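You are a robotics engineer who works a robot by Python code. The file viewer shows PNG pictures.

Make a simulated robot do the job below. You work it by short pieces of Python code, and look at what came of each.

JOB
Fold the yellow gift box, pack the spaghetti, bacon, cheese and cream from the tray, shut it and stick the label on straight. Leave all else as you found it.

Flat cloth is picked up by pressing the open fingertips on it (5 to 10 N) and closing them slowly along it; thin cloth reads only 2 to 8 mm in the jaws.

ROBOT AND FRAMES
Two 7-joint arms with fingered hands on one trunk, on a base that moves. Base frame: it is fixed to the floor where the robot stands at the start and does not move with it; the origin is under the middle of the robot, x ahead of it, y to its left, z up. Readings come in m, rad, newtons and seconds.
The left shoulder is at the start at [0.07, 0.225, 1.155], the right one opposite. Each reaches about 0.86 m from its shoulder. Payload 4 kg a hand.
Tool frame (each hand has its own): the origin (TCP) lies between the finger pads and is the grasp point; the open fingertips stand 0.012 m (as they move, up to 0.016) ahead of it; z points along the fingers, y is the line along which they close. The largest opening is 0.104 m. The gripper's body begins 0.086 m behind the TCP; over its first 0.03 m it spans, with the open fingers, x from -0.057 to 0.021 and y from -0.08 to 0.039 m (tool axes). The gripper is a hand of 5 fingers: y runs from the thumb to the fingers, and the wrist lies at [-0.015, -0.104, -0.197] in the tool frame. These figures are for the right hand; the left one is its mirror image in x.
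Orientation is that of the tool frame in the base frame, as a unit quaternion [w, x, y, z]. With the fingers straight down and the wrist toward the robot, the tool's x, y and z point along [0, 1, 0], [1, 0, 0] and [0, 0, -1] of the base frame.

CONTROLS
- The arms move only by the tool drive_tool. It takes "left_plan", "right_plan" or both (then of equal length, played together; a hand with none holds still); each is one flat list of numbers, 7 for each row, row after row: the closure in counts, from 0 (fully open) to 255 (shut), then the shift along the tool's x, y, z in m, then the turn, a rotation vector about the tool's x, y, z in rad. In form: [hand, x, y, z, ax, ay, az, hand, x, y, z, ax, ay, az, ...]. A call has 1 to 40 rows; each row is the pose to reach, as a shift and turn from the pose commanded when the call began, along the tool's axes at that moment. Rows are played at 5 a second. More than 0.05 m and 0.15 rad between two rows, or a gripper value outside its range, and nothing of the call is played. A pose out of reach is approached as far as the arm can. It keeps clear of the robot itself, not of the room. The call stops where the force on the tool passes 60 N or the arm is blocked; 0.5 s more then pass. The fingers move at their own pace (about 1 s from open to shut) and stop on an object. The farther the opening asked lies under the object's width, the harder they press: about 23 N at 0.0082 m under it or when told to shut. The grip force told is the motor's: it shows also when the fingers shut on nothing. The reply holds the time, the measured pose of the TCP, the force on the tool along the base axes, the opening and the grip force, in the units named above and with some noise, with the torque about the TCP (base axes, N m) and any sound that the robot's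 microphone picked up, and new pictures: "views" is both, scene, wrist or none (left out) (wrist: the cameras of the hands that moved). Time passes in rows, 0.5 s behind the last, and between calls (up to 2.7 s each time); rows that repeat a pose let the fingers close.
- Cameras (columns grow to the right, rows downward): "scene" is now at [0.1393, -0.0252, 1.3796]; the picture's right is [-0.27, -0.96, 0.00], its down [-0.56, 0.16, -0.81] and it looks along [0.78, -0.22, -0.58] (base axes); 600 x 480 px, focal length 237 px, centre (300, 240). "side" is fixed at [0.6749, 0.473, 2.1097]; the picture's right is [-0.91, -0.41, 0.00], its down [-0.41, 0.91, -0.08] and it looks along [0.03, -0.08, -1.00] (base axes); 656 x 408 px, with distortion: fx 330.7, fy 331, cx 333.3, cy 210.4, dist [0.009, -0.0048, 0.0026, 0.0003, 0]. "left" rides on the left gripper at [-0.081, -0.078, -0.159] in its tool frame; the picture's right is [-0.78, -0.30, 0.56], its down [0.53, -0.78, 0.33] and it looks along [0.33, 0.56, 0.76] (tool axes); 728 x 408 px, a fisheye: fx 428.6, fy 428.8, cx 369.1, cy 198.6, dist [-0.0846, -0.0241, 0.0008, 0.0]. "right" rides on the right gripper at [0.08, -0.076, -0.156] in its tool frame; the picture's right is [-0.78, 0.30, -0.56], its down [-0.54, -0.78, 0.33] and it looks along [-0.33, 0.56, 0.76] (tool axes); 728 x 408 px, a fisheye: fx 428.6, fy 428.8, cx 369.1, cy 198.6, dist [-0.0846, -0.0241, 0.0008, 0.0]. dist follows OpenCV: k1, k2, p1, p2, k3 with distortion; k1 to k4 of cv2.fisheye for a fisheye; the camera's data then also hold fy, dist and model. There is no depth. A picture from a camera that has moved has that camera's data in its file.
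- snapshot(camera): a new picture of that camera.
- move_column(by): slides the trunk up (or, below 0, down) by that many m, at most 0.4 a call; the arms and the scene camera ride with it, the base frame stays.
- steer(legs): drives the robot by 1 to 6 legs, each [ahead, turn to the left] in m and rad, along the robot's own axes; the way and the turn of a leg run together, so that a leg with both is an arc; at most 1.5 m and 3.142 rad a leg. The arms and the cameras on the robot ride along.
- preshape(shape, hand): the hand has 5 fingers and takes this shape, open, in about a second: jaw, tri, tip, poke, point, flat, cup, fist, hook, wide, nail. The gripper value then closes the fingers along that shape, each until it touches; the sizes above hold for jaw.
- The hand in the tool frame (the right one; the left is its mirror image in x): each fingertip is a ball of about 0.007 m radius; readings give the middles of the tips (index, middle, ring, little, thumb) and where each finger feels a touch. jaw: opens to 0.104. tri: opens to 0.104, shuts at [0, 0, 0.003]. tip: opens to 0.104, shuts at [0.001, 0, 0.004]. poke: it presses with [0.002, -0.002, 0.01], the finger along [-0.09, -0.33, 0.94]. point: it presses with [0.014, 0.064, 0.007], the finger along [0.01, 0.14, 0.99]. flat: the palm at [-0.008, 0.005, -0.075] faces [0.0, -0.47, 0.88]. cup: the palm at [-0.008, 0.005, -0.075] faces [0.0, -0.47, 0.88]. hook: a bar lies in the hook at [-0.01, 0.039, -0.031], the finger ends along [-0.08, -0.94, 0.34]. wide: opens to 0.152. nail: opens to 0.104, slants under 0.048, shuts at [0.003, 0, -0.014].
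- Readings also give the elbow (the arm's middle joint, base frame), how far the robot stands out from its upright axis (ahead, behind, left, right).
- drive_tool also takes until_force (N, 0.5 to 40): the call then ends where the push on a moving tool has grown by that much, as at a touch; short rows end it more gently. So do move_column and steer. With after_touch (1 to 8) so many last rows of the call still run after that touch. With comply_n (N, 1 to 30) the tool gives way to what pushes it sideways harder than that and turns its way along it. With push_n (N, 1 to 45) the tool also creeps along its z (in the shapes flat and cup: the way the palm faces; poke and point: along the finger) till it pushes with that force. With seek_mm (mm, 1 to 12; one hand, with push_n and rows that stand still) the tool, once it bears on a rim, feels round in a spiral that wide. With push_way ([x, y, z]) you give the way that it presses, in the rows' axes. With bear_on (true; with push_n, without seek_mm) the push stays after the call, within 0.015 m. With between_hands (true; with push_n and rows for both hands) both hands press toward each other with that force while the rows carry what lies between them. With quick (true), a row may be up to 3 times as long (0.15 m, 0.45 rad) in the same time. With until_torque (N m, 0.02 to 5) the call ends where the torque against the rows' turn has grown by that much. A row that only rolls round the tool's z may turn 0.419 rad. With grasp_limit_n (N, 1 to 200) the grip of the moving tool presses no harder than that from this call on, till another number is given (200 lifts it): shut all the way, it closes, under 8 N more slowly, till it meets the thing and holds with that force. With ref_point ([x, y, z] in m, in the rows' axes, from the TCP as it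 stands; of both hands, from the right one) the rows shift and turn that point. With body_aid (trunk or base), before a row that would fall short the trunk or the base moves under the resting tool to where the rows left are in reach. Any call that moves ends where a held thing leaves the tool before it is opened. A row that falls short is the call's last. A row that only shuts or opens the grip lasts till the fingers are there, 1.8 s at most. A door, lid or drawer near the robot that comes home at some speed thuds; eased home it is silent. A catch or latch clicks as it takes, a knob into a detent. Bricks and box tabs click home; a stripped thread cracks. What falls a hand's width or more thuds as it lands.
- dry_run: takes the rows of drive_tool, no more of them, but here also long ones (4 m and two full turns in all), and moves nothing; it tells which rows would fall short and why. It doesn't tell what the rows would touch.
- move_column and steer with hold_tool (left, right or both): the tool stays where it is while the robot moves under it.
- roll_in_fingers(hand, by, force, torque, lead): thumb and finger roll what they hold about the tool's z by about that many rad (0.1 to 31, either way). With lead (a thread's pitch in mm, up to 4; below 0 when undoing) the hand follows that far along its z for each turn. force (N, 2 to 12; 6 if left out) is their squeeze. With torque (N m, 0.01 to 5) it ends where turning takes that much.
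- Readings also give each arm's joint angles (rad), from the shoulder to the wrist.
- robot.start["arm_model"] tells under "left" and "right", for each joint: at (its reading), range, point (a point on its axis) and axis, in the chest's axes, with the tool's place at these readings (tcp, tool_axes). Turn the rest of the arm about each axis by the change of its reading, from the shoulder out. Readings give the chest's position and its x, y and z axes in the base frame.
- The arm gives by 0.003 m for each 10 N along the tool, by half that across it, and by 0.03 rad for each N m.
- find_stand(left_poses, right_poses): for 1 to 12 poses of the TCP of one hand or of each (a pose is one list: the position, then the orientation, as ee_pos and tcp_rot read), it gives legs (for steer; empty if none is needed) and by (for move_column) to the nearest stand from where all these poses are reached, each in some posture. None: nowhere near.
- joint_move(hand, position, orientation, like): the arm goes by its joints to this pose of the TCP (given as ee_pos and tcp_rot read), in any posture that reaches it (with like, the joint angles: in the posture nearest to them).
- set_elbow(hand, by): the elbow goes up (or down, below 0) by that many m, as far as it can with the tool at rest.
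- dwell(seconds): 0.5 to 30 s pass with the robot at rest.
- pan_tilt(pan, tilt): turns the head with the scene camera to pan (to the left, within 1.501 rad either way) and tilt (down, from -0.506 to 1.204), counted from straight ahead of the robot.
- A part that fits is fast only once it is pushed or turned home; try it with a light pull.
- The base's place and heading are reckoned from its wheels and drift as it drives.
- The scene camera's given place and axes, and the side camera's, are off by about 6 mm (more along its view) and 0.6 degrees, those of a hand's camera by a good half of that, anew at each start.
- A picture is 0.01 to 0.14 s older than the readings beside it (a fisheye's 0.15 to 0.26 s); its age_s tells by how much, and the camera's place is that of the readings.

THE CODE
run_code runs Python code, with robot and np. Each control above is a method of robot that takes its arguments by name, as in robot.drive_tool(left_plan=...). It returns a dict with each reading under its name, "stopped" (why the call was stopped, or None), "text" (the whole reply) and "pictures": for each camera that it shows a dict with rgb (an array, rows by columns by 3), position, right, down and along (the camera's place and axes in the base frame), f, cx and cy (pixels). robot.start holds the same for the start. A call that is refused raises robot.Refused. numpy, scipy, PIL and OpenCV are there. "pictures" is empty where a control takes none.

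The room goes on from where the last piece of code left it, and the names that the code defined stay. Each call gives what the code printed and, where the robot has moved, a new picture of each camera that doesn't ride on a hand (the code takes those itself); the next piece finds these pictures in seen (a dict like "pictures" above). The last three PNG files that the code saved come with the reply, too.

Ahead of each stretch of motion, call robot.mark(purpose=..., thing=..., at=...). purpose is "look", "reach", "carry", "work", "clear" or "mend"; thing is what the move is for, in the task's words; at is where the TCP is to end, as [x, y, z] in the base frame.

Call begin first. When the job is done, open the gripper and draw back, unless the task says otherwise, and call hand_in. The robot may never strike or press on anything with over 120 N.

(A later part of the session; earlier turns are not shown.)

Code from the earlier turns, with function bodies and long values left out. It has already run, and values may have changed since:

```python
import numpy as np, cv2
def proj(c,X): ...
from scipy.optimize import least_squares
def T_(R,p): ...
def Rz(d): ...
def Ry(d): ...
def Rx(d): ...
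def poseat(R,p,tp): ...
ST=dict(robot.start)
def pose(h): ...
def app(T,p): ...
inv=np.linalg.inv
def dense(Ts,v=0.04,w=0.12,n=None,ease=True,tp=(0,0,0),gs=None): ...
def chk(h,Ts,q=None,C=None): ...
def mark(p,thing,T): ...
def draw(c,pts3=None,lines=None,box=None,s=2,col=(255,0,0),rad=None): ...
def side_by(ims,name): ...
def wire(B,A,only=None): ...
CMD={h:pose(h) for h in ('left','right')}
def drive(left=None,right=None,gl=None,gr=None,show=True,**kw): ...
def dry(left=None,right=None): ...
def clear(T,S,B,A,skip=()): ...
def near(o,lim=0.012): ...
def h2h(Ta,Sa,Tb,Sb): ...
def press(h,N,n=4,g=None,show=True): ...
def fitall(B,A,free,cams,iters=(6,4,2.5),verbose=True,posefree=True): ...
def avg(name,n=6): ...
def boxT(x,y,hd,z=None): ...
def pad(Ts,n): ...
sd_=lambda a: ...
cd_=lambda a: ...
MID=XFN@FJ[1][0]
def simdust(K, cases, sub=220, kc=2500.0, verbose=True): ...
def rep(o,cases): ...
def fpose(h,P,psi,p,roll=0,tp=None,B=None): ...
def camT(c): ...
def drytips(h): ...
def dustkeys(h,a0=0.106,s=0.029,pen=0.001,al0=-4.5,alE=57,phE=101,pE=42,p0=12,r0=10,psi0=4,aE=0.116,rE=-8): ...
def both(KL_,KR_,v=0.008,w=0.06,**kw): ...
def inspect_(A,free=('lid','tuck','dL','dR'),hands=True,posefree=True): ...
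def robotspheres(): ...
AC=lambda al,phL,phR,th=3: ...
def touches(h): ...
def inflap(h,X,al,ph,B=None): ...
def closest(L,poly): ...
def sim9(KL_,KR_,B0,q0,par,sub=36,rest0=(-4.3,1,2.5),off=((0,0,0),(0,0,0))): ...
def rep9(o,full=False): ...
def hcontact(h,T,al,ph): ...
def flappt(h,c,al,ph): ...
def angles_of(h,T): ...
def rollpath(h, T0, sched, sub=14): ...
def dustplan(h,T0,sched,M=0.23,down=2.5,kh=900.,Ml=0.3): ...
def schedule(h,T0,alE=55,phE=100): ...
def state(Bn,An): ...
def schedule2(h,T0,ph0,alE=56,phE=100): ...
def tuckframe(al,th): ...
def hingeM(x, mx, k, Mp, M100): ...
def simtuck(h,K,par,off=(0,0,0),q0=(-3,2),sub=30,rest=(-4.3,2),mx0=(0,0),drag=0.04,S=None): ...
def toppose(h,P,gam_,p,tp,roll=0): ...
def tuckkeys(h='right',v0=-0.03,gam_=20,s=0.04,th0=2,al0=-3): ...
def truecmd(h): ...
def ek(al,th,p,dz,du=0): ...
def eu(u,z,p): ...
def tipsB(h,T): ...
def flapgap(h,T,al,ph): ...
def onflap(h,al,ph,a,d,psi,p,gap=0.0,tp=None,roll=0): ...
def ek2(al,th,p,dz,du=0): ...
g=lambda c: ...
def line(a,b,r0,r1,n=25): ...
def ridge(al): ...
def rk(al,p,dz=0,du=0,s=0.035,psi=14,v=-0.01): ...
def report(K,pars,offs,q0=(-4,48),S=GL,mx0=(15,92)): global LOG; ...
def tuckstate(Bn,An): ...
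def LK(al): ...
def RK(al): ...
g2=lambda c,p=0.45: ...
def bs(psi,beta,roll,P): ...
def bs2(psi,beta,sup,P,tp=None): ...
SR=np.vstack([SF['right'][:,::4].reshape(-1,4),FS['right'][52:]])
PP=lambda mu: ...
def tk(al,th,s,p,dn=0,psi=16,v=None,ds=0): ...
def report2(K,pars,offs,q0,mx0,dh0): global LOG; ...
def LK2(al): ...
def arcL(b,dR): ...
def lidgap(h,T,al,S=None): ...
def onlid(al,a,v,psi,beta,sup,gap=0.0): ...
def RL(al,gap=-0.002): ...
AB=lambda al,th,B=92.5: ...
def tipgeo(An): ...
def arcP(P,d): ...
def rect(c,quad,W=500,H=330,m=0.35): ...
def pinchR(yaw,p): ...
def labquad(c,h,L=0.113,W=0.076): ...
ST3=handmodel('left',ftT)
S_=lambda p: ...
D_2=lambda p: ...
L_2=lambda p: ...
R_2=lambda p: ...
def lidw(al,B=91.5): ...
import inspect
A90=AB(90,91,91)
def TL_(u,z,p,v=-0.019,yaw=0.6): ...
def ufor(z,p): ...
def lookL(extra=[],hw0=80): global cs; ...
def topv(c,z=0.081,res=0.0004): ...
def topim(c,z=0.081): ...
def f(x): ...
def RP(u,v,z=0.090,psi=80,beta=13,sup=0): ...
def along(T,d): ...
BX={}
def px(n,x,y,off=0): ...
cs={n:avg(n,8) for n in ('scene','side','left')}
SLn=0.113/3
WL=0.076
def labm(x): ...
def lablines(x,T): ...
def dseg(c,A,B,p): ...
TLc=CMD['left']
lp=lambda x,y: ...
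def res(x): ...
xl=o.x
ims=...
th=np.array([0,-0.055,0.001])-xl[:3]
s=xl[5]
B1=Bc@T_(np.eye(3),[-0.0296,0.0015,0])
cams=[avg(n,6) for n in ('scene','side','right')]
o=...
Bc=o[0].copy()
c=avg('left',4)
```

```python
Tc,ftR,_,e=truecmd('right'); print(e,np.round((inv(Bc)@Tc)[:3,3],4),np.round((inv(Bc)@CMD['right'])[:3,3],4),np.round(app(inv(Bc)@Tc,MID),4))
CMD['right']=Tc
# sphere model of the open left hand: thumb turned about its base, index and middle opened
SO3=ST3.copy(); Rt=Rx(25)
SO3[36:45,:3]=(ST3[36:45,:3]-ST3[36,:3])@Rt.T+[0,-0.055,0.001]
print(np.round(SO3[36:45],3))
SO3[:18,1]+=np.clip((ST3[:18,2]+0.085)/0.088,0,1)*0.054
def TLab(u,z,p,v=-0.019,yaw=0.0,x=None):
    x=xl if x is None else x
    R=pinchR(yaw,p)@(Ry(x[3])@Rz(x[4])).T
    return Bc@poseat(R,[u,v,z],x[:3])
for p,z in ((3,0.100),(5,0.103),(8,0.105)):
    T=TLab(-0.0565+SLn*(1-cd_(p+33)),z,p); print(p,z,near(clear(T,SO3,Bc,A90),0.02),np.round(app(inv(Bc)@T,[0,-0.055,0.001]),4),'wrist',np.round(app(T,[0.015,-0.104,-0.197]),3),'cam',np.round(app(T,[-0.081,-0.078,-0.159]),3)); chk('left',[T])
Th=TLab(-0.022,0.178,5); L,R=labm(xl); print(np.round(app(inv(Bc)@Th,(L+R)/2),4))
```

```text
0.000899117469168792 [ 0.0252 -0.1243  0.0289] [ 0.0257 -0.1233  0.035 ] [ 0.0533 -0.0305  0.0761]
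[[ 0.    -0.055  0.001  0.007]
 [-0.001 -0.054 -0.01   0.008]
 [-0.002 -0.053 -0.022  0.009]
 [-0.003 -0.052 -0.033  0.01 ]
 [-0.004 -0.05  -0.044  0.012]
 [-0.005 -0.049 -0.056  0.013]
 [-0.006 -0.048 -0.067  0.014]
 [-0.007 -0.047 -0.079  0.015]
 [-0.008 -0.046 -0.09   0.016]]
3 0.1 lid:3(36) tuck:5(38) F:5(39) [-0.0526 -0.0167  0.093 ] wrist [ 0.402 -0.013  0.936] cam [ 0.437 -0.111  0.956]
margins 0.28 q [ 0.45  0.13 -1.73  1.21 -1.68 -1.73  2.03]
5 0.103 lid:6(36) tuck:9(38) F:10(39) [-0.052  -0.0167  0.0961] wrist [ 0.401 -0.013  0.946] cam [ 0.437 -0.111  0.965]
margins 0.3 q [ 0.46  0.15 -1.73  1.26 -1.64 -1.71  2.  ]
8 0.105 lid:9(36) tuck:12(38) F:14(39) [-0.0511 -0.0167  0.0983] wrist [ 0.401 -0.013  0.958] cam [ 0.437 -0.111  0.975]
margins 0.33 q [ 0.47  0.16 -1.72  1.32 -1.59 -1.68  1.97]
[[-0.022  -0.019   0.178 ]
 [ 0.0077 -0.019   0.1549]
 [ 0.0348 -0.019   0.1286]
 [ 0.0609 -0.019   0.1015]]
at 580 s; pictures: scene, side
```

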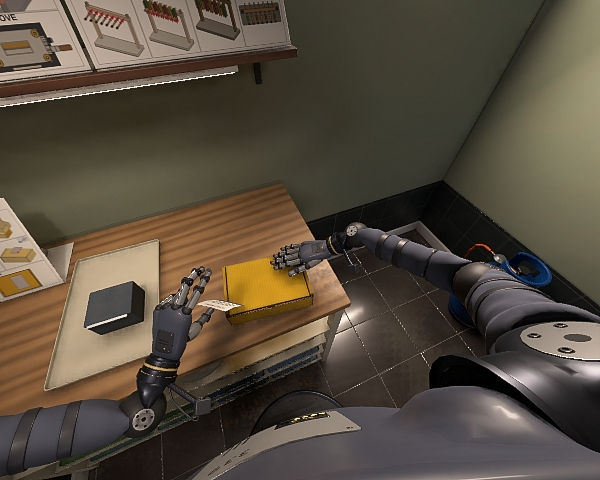

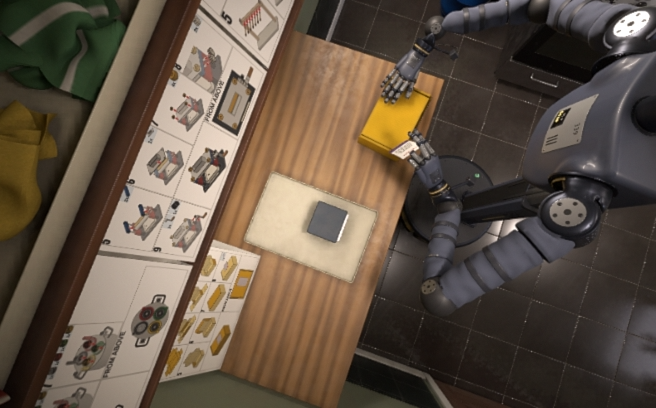

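```python
Th=TLab(-0.028,0.174,5)
TsL=dense([CMD['left'],TLab(-0.05,0.186,11,v=0.05,yaw=-12),Th],v=0.018,w=0.07)
TsR=dense([CMD['right'],RP(0.05,-0.036,0.098),RP(0.028,-0.078,0.106)],v=0.014,w=0.07)
n=max(len(TsL),len(TsR)); TsL=pad(TsL,n); TsR=pad(TsR,n); print(n)
for a,b in zip(TsL,TsR):
    X=np.vstack([np.linspace(*app(a,np.array([l,r_])),9) for l,r_ in zip(*labm(xl))]); Y=app(b,SR[:,:3])
    dd=(np.linalg.norm(X[:,None]-Y[None],axis=2)-SR[:,3]).min()
    print(round((X[:,2].min()-Bc[2,3])*1000),round(dd*1000),round(h2h(a,SO3,b,SR)*1000),end=' | ')
dry(left=TsL,right=TsR)
mark('mend','label',Th)
r=drive(left=TsL,right=TsR)
lookL(extra=lablines(xl,CMD['left']))
```

```text
12
96 134 225 | 97 116 207 | 98 98 190 | 99 83 175 | 100 73 163 | 101 67 152 | 101 59 142 | 101 51 129 | 100 40 113 | 99 32 98 | 98 25 87 | 97 21 83 | dry: every row is in reach
left fingertips at the last pose, as now bent (base frame): [[0.634, -0.053, 1.16], [0.635, -0.035, 1.161], [0.572, -0.014, 1.101], [0.565, -0.003, 1.1], [0.622, -0.04, 1.046]]
right fingertips at the last pose, as now bent (base frame): [[0.656, -0.109, 0.989], [0.681, -0.103, 0.987], [0.7, -0.115, 0.99], [0.717, -0.145, 0.994], [0.618, -0.146, 1.0]]
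t 585.2 stopped: None
  left [ 0.6278 -0.0417  1.1019] F [0.7, 0.0, -0.1] M [0.01, 0.01, -0.03] gap 0.0933 gf 0.0 q [ 0.62  0.21 -1.79  1.53 -1.51 -1.71  1.83]
  right [ 0.6492 -0.1977  0.9398] F [0.2, 0.5, -0.3] M [-0.03, -0.01, 0.0] gap 0.0001 gf 0.1 q [ 0.53  0.85 -0.93  1.42  1.94 -0.87 -1.41]
  > left_touch: [-, -, -, -, [0.0001, -0.0498, 0.005]]
  > left joints allow a turn about the tool's z of: [3.84, -1.396]
  > right joints allow a turn about the tool's z of: [0.524, -2.269]
  > stops so far: 1
  err left [ 0.0018 -0.0005 -0.0005] 0.007
  err right [-0.     -0.0022  0.0006] 0.006
at 586 s; pictures: scene, side, a.png, left.png, right.png
```

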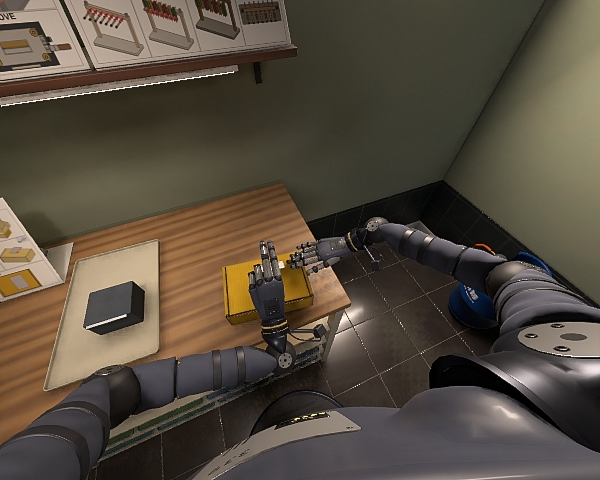

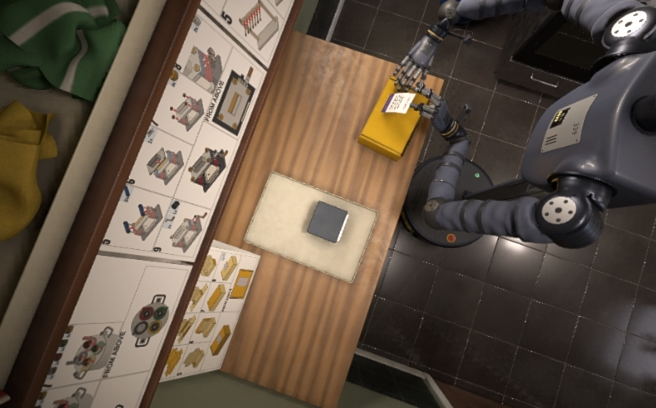

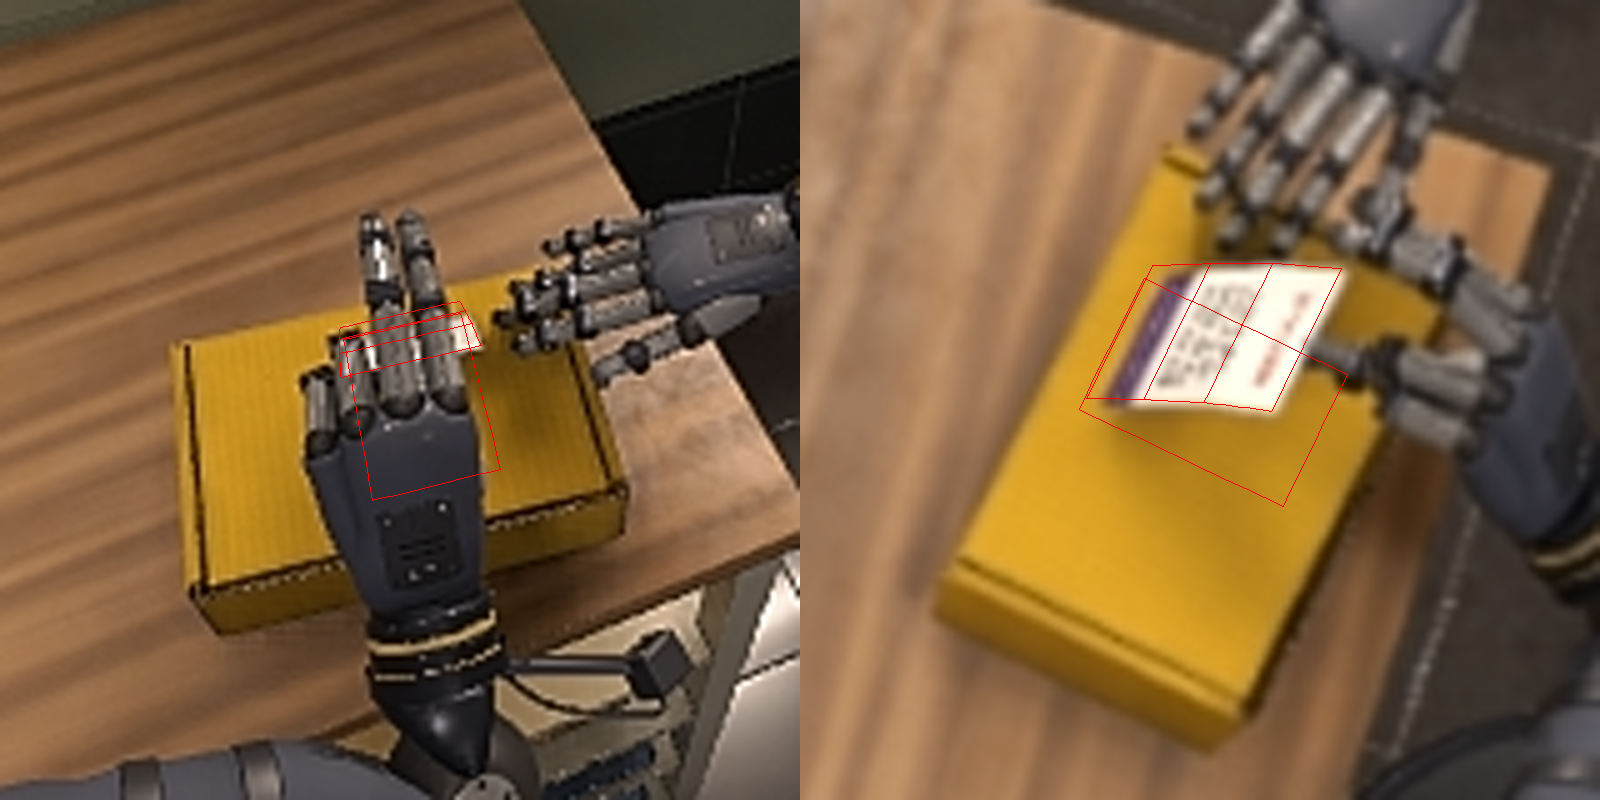

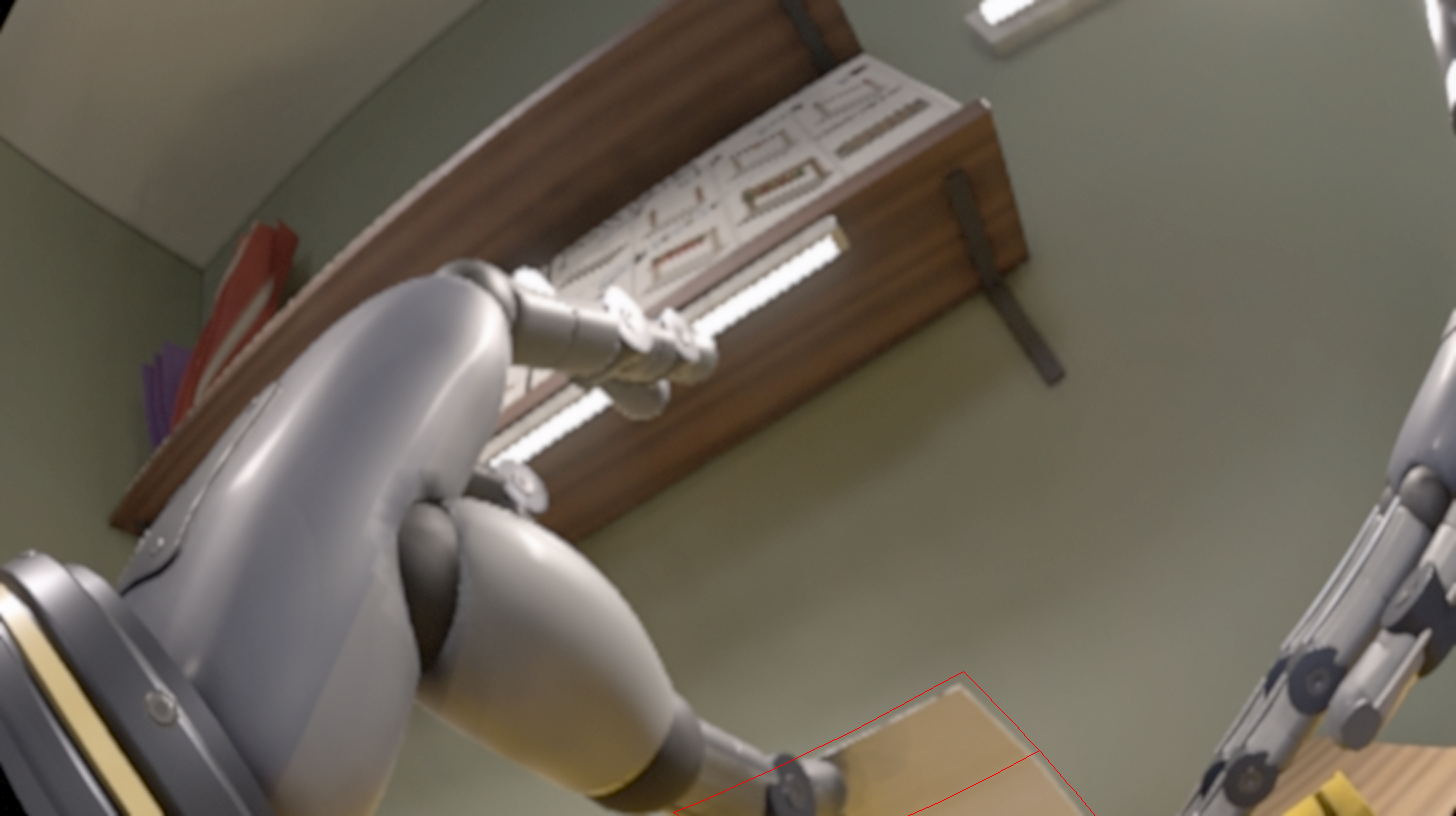

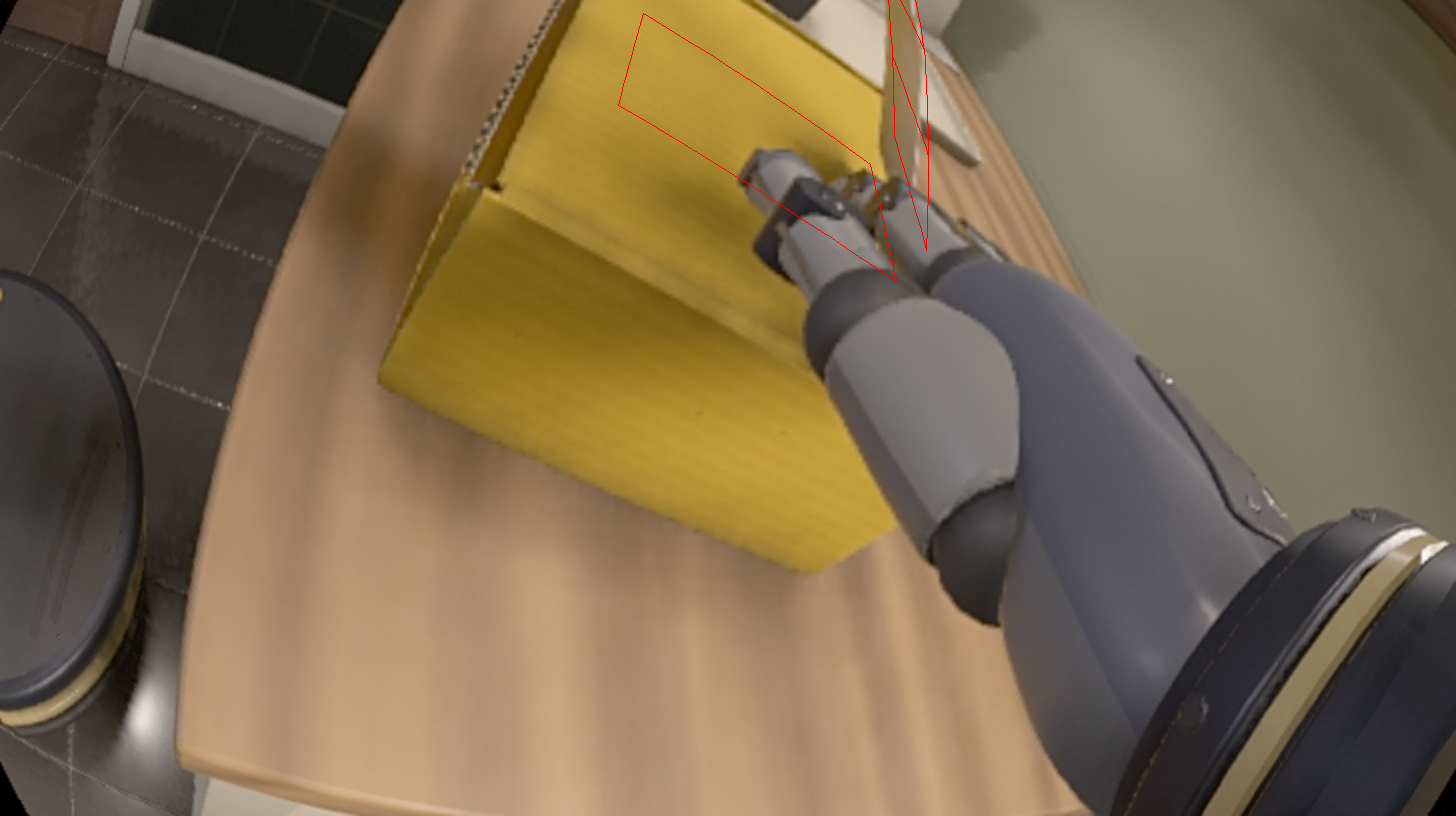

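```python
cs={n:avg(n,10) for n in ('scene','side','left','right')}
TLc=CMD['left']; BX={}
P=app(TLc,xl[:3])+[0.035,0,-0.03]; ims=[]
for n,hw in (('scene',25),('side',25)):
    c=cs[n]; u,v=proj(c,P); x0=int(u-hw); y0=int(v-hw); BX[n]=((x0,y0,x0+2*hw,y0+2*hw),400/hw)
    ims.append(draw(c,box=BX[n][0],s=BX[n][1],lines=lablines(xl,TLc)))
side_by(ims,'a.png')
side_by([topim(cs['scene']),topim(cs['side'])],'b.png')
draw(g(cs['right']),box=(400,0,520,140),s=7,lines=lablines(xl,TLc)).save('right.png')
```

```text
at 591 s; pictures: a.png, b.png, right.png
```

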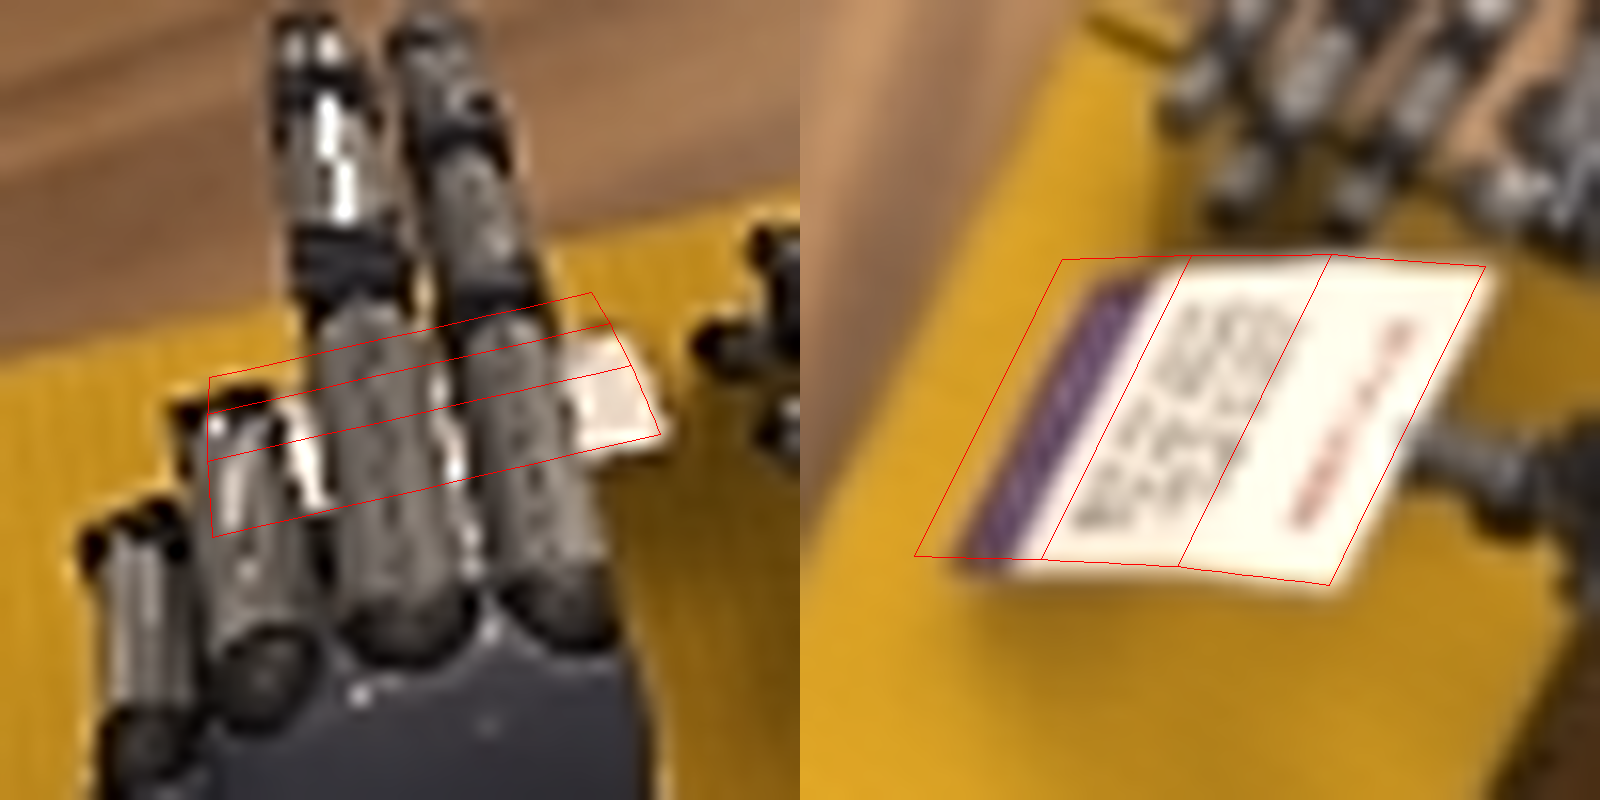

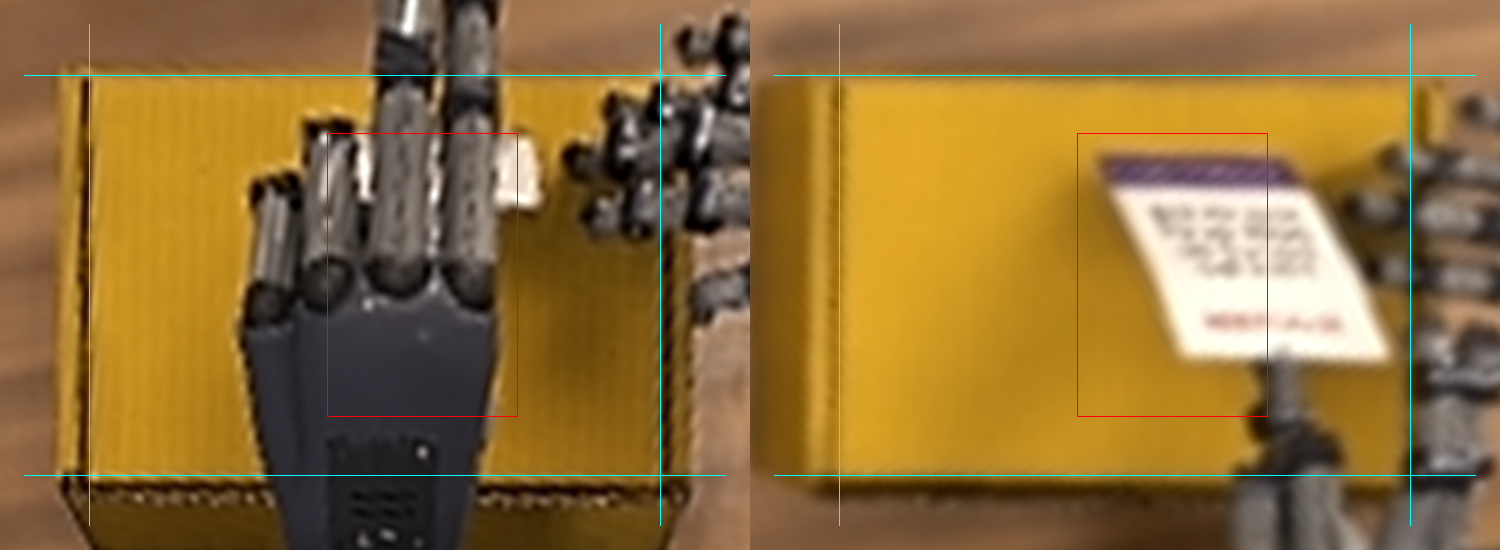

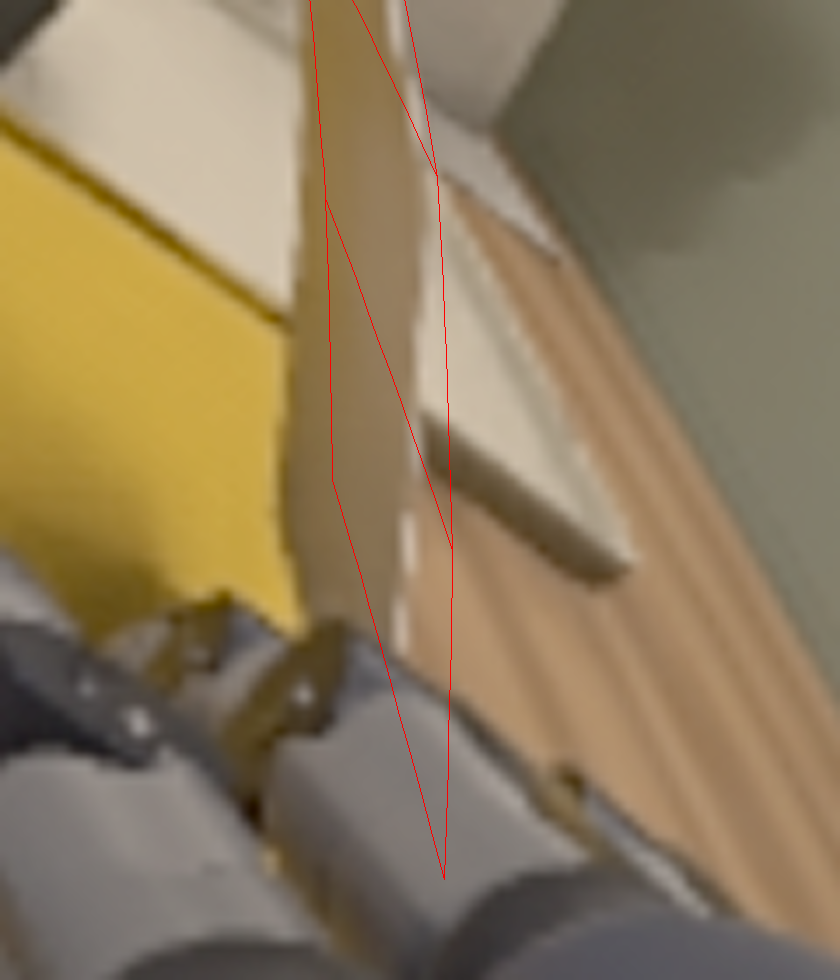

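```python
def ufor2(z,p=5):
    s=p+33; kz=z-SLn*sd_(s); return 0.0565-np.sqrt(0.0752**2-max(kz-0.081,0)**2)-SLn*cd_(s)
Ks=[TLab(ufor2(z),z,5) for z in (0.163,0.15,0.135,0.12,0.11,0.103)]
print([round(ufor2(z),4) for z in (0.163,0.15,0.135,0.12,0.11,0.103)])
Ts=dense([CMD['left']]+Ks,v=0.010,w=0.05); print(len(Ts)); dry(left=Ts)
mark('mend','label',Ts[-1])
r=drive(left=Ts)
lookL()
side_by([topim(cs['scene']),topim(avg('side',10))],'left.png')
```

```text
[np.float64(-0.02), np.float64(-0.0328), np.float64(-0.0418), np.float64(-0.0467), np.float64(-0.0482), np.float64(-0.0484)]
11
dry: every row is in reach
left fingertips at the last pose, as now bent (base frame): [[0.613, -0.052, 1.089], [0.615, -0.034, 1.09], [0.551, -0.013, 1.03], [0.545, -0.002, 1.029], [0.602, -0.039, 0.975]]
t 595.8 stopped: None
  left [ 0.6043 -0.041   1.0303] F [-0.8, 0.8, 0.6] M [0.06, 0.03, 0.01] gap 0.0936 gf 0.0 q [ 0.44  0.14 -1.71  1.26 -1.66 -1.7   2.  ]
  > left_touch: [-, -, -, -, [-0.0004, -0.0502, 0.0052]]
  > left joints allow a turn about the tool's z of: [4.014, -1.047]
  > stops so far: 1
  err left [-0.0013 -0.0006 -0.0011] 0.007
at 599 s; pictures: scene, side, a.png, right.png, left.png
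```

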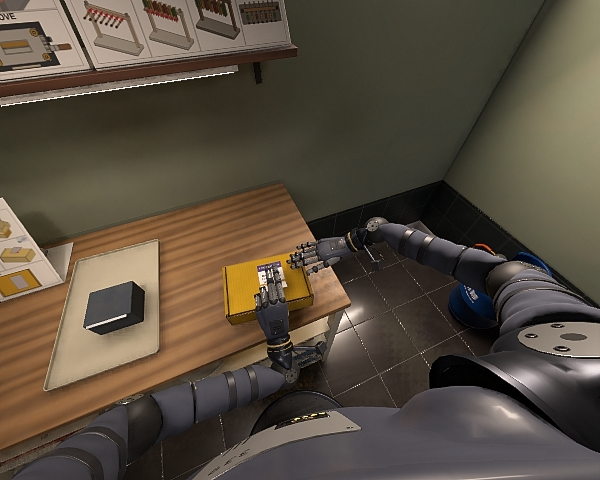

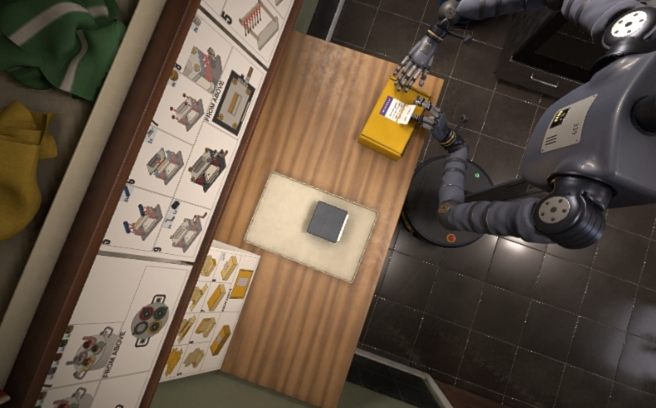

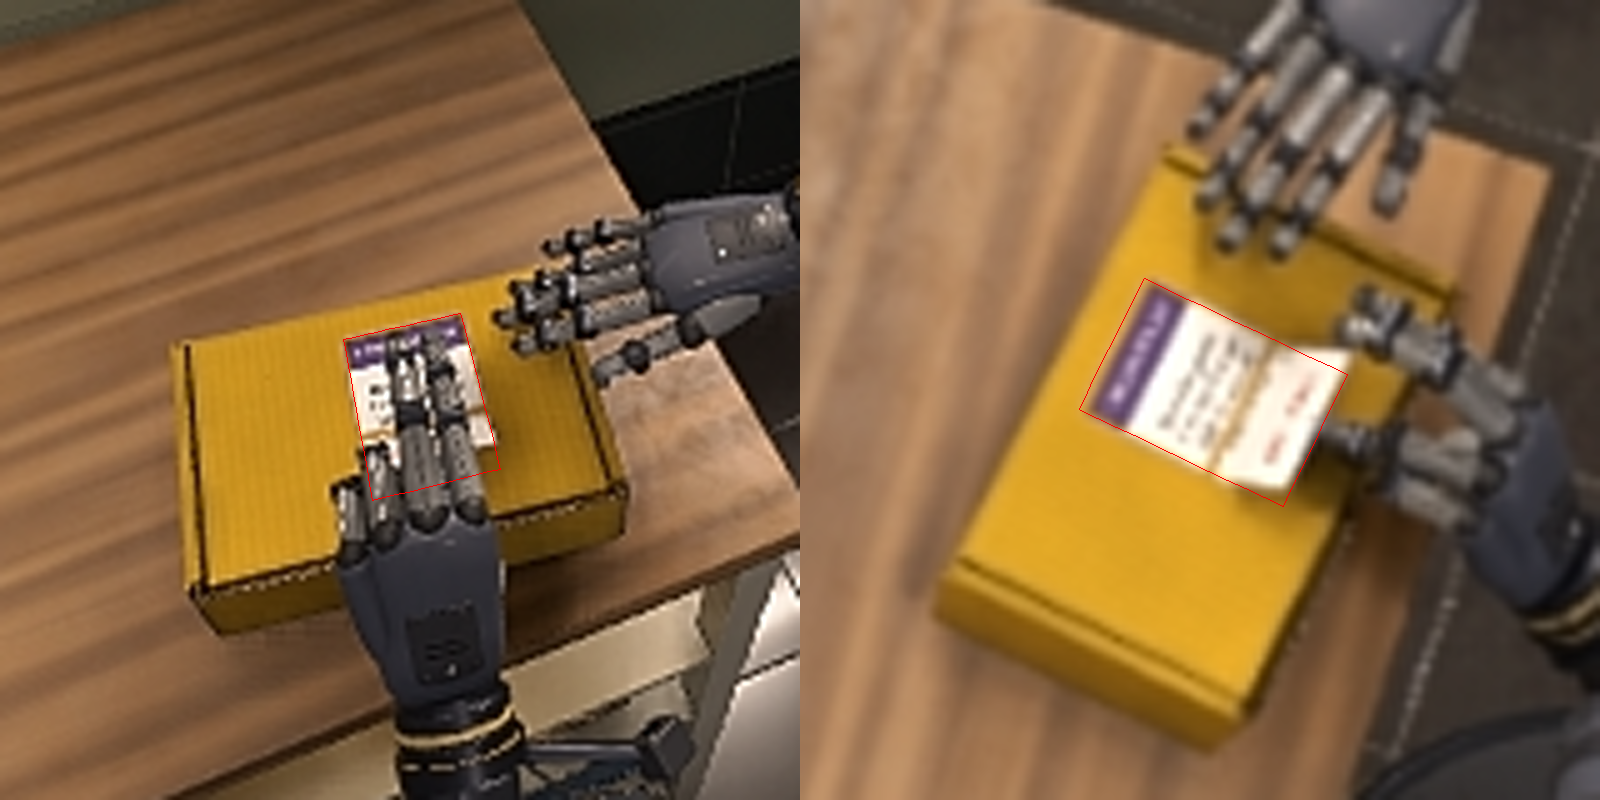

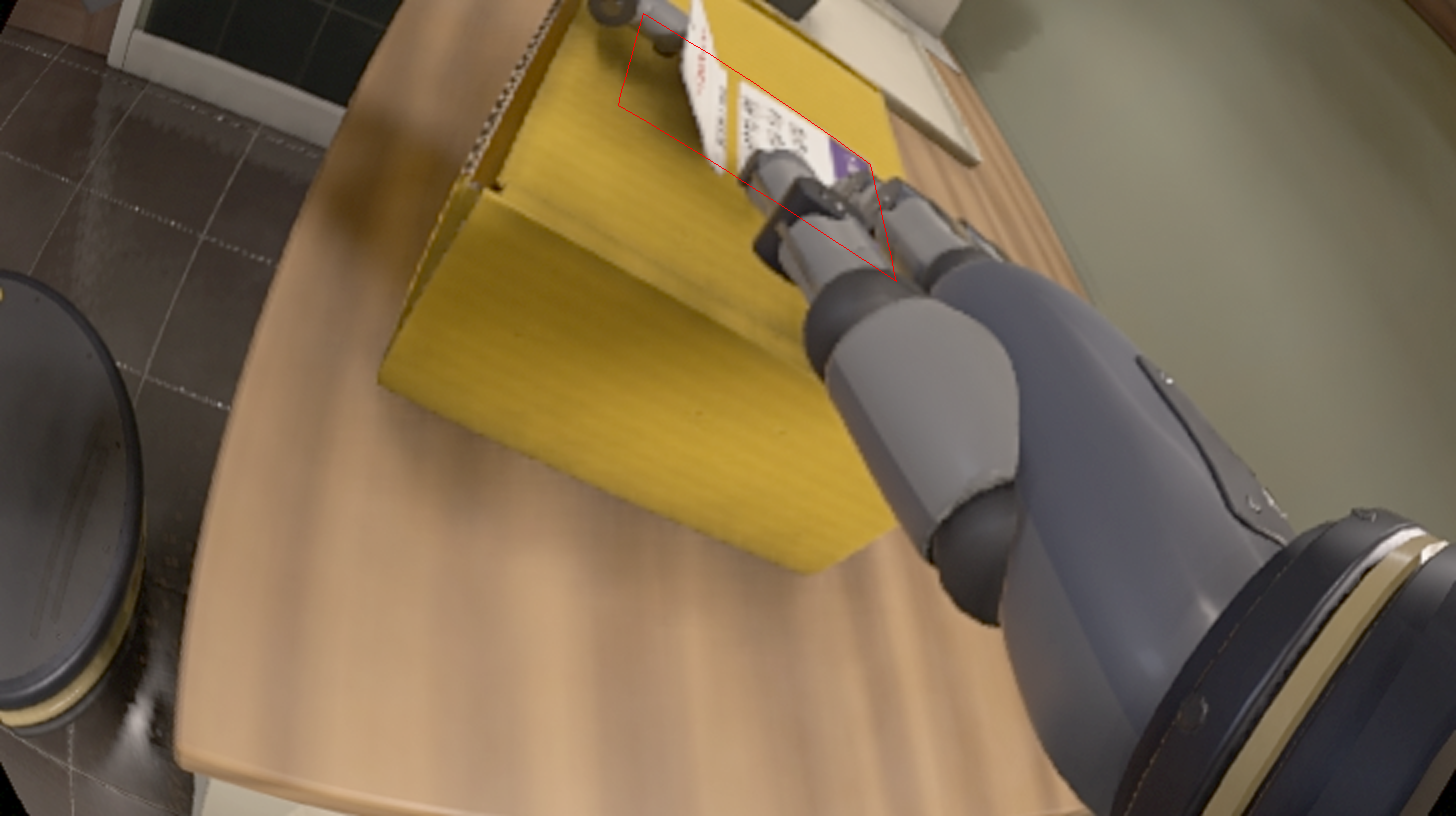

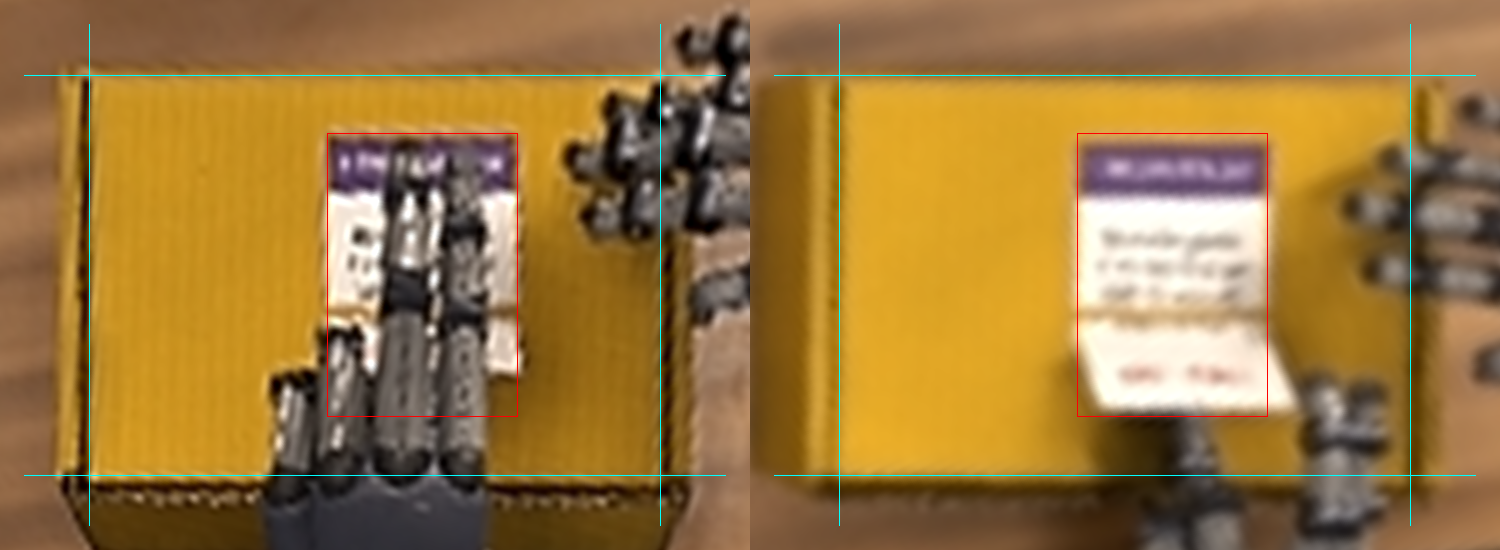

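```python
def RP(u,v,z=0.090,psi=84,beta=18,sup=-2): return Bc@bs2(psi,beta,sup,np.array([u,v,z]),MID)
Ks=[RP(0.023,-0.04,0.102),RP(0.021,-0.020,0.091)]
print(np.round(tipsB('right',inv(Bc)@Ks[-1])*1000).astype(int).tolist(),h2h(Ks[-1],SR,CMD['left'],SO3))
Ts=dense([CMD['right']]+Ks,v=0.016,w=0.06); print(len(Ts)); dry(right=Ts)
mark('mend','label',RP(0.021,-0.02,0.08))
r=drive(right=Ts)
r=press('right',15,n=9)
print(np.round(app(inv(Bc)@pose('right'),np.array(ST['right_fingertips'])),4))
lookL()
```

```text
[[-2, -28, 94], [21, -20, 91], [43, -31, 94], [62, -57, 103], [-34, -68, 106]] 0.0375061931268797
6
dry: every row is in reach
right fingertips at the last pose, as now bent (base frame): [[0.652, -0.052, 0.974], [0.676, -0.044, 0.971], [0.695, -0.058, 0.972], [0.715, -0.082, 0.984], [0.617, -0.091, 0.988]]
t 602.7 stopped: None
  right [ 0.6527 -0.1433  0.9327] F [-0.4, 0.1, 0.4] M [0.02, 0.01, -0.02] gap 0.0001 gf 0.0 q [ 0.64  0.76 -1.07  1.45  1.75 -0.83 -1.25]
  > left_touch: [-, -, -, -, [-0.0017, -0.05, 0.0046]]
  > right joints allow a turn about the tool's z of: [0.524, -2.443]
  > stops so far: 1
  err right [-0.0001  0.      0.0001] 0.005
t 605.0 stopped: None
  right [ 0.6536 -0.1402  0.9188] F [-1.3, -2.6, 15.0] M [1.61, -0.36, 0.09] gap 0.0001 gf 0.0 q [ 0.59  0.72 -1.02  1.38  1.83 -0.82 -1.39]
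  > left_mean force: [0.08, 0.35, -0.21]
  > right_mean force: [-0.99, -2.26, 8.66]
  > right_still pressing with: 15
  > right_touch: [[0.0123, 0.0952, -0.0188], [-0.0105, 0.1067, -0.0162], [-0.0331, 0.0965, -0.0183], -, -]
  > right joints allow a turn about the tool's z of: [0.524, -2.269]
  > stops so far: 1
[[-0.0019 -0.0278  0.0831]
 [ 0.0206 -0.0188  0.0825]
 [ 0.0431 -0.0321  0.0858]
 [ 0.0622 -0.0569  0.0932]
 [-0.0357 -0.0693  0.0948]]
at 606 s; pictures: scene, side, a.png, left.png, right.png
```

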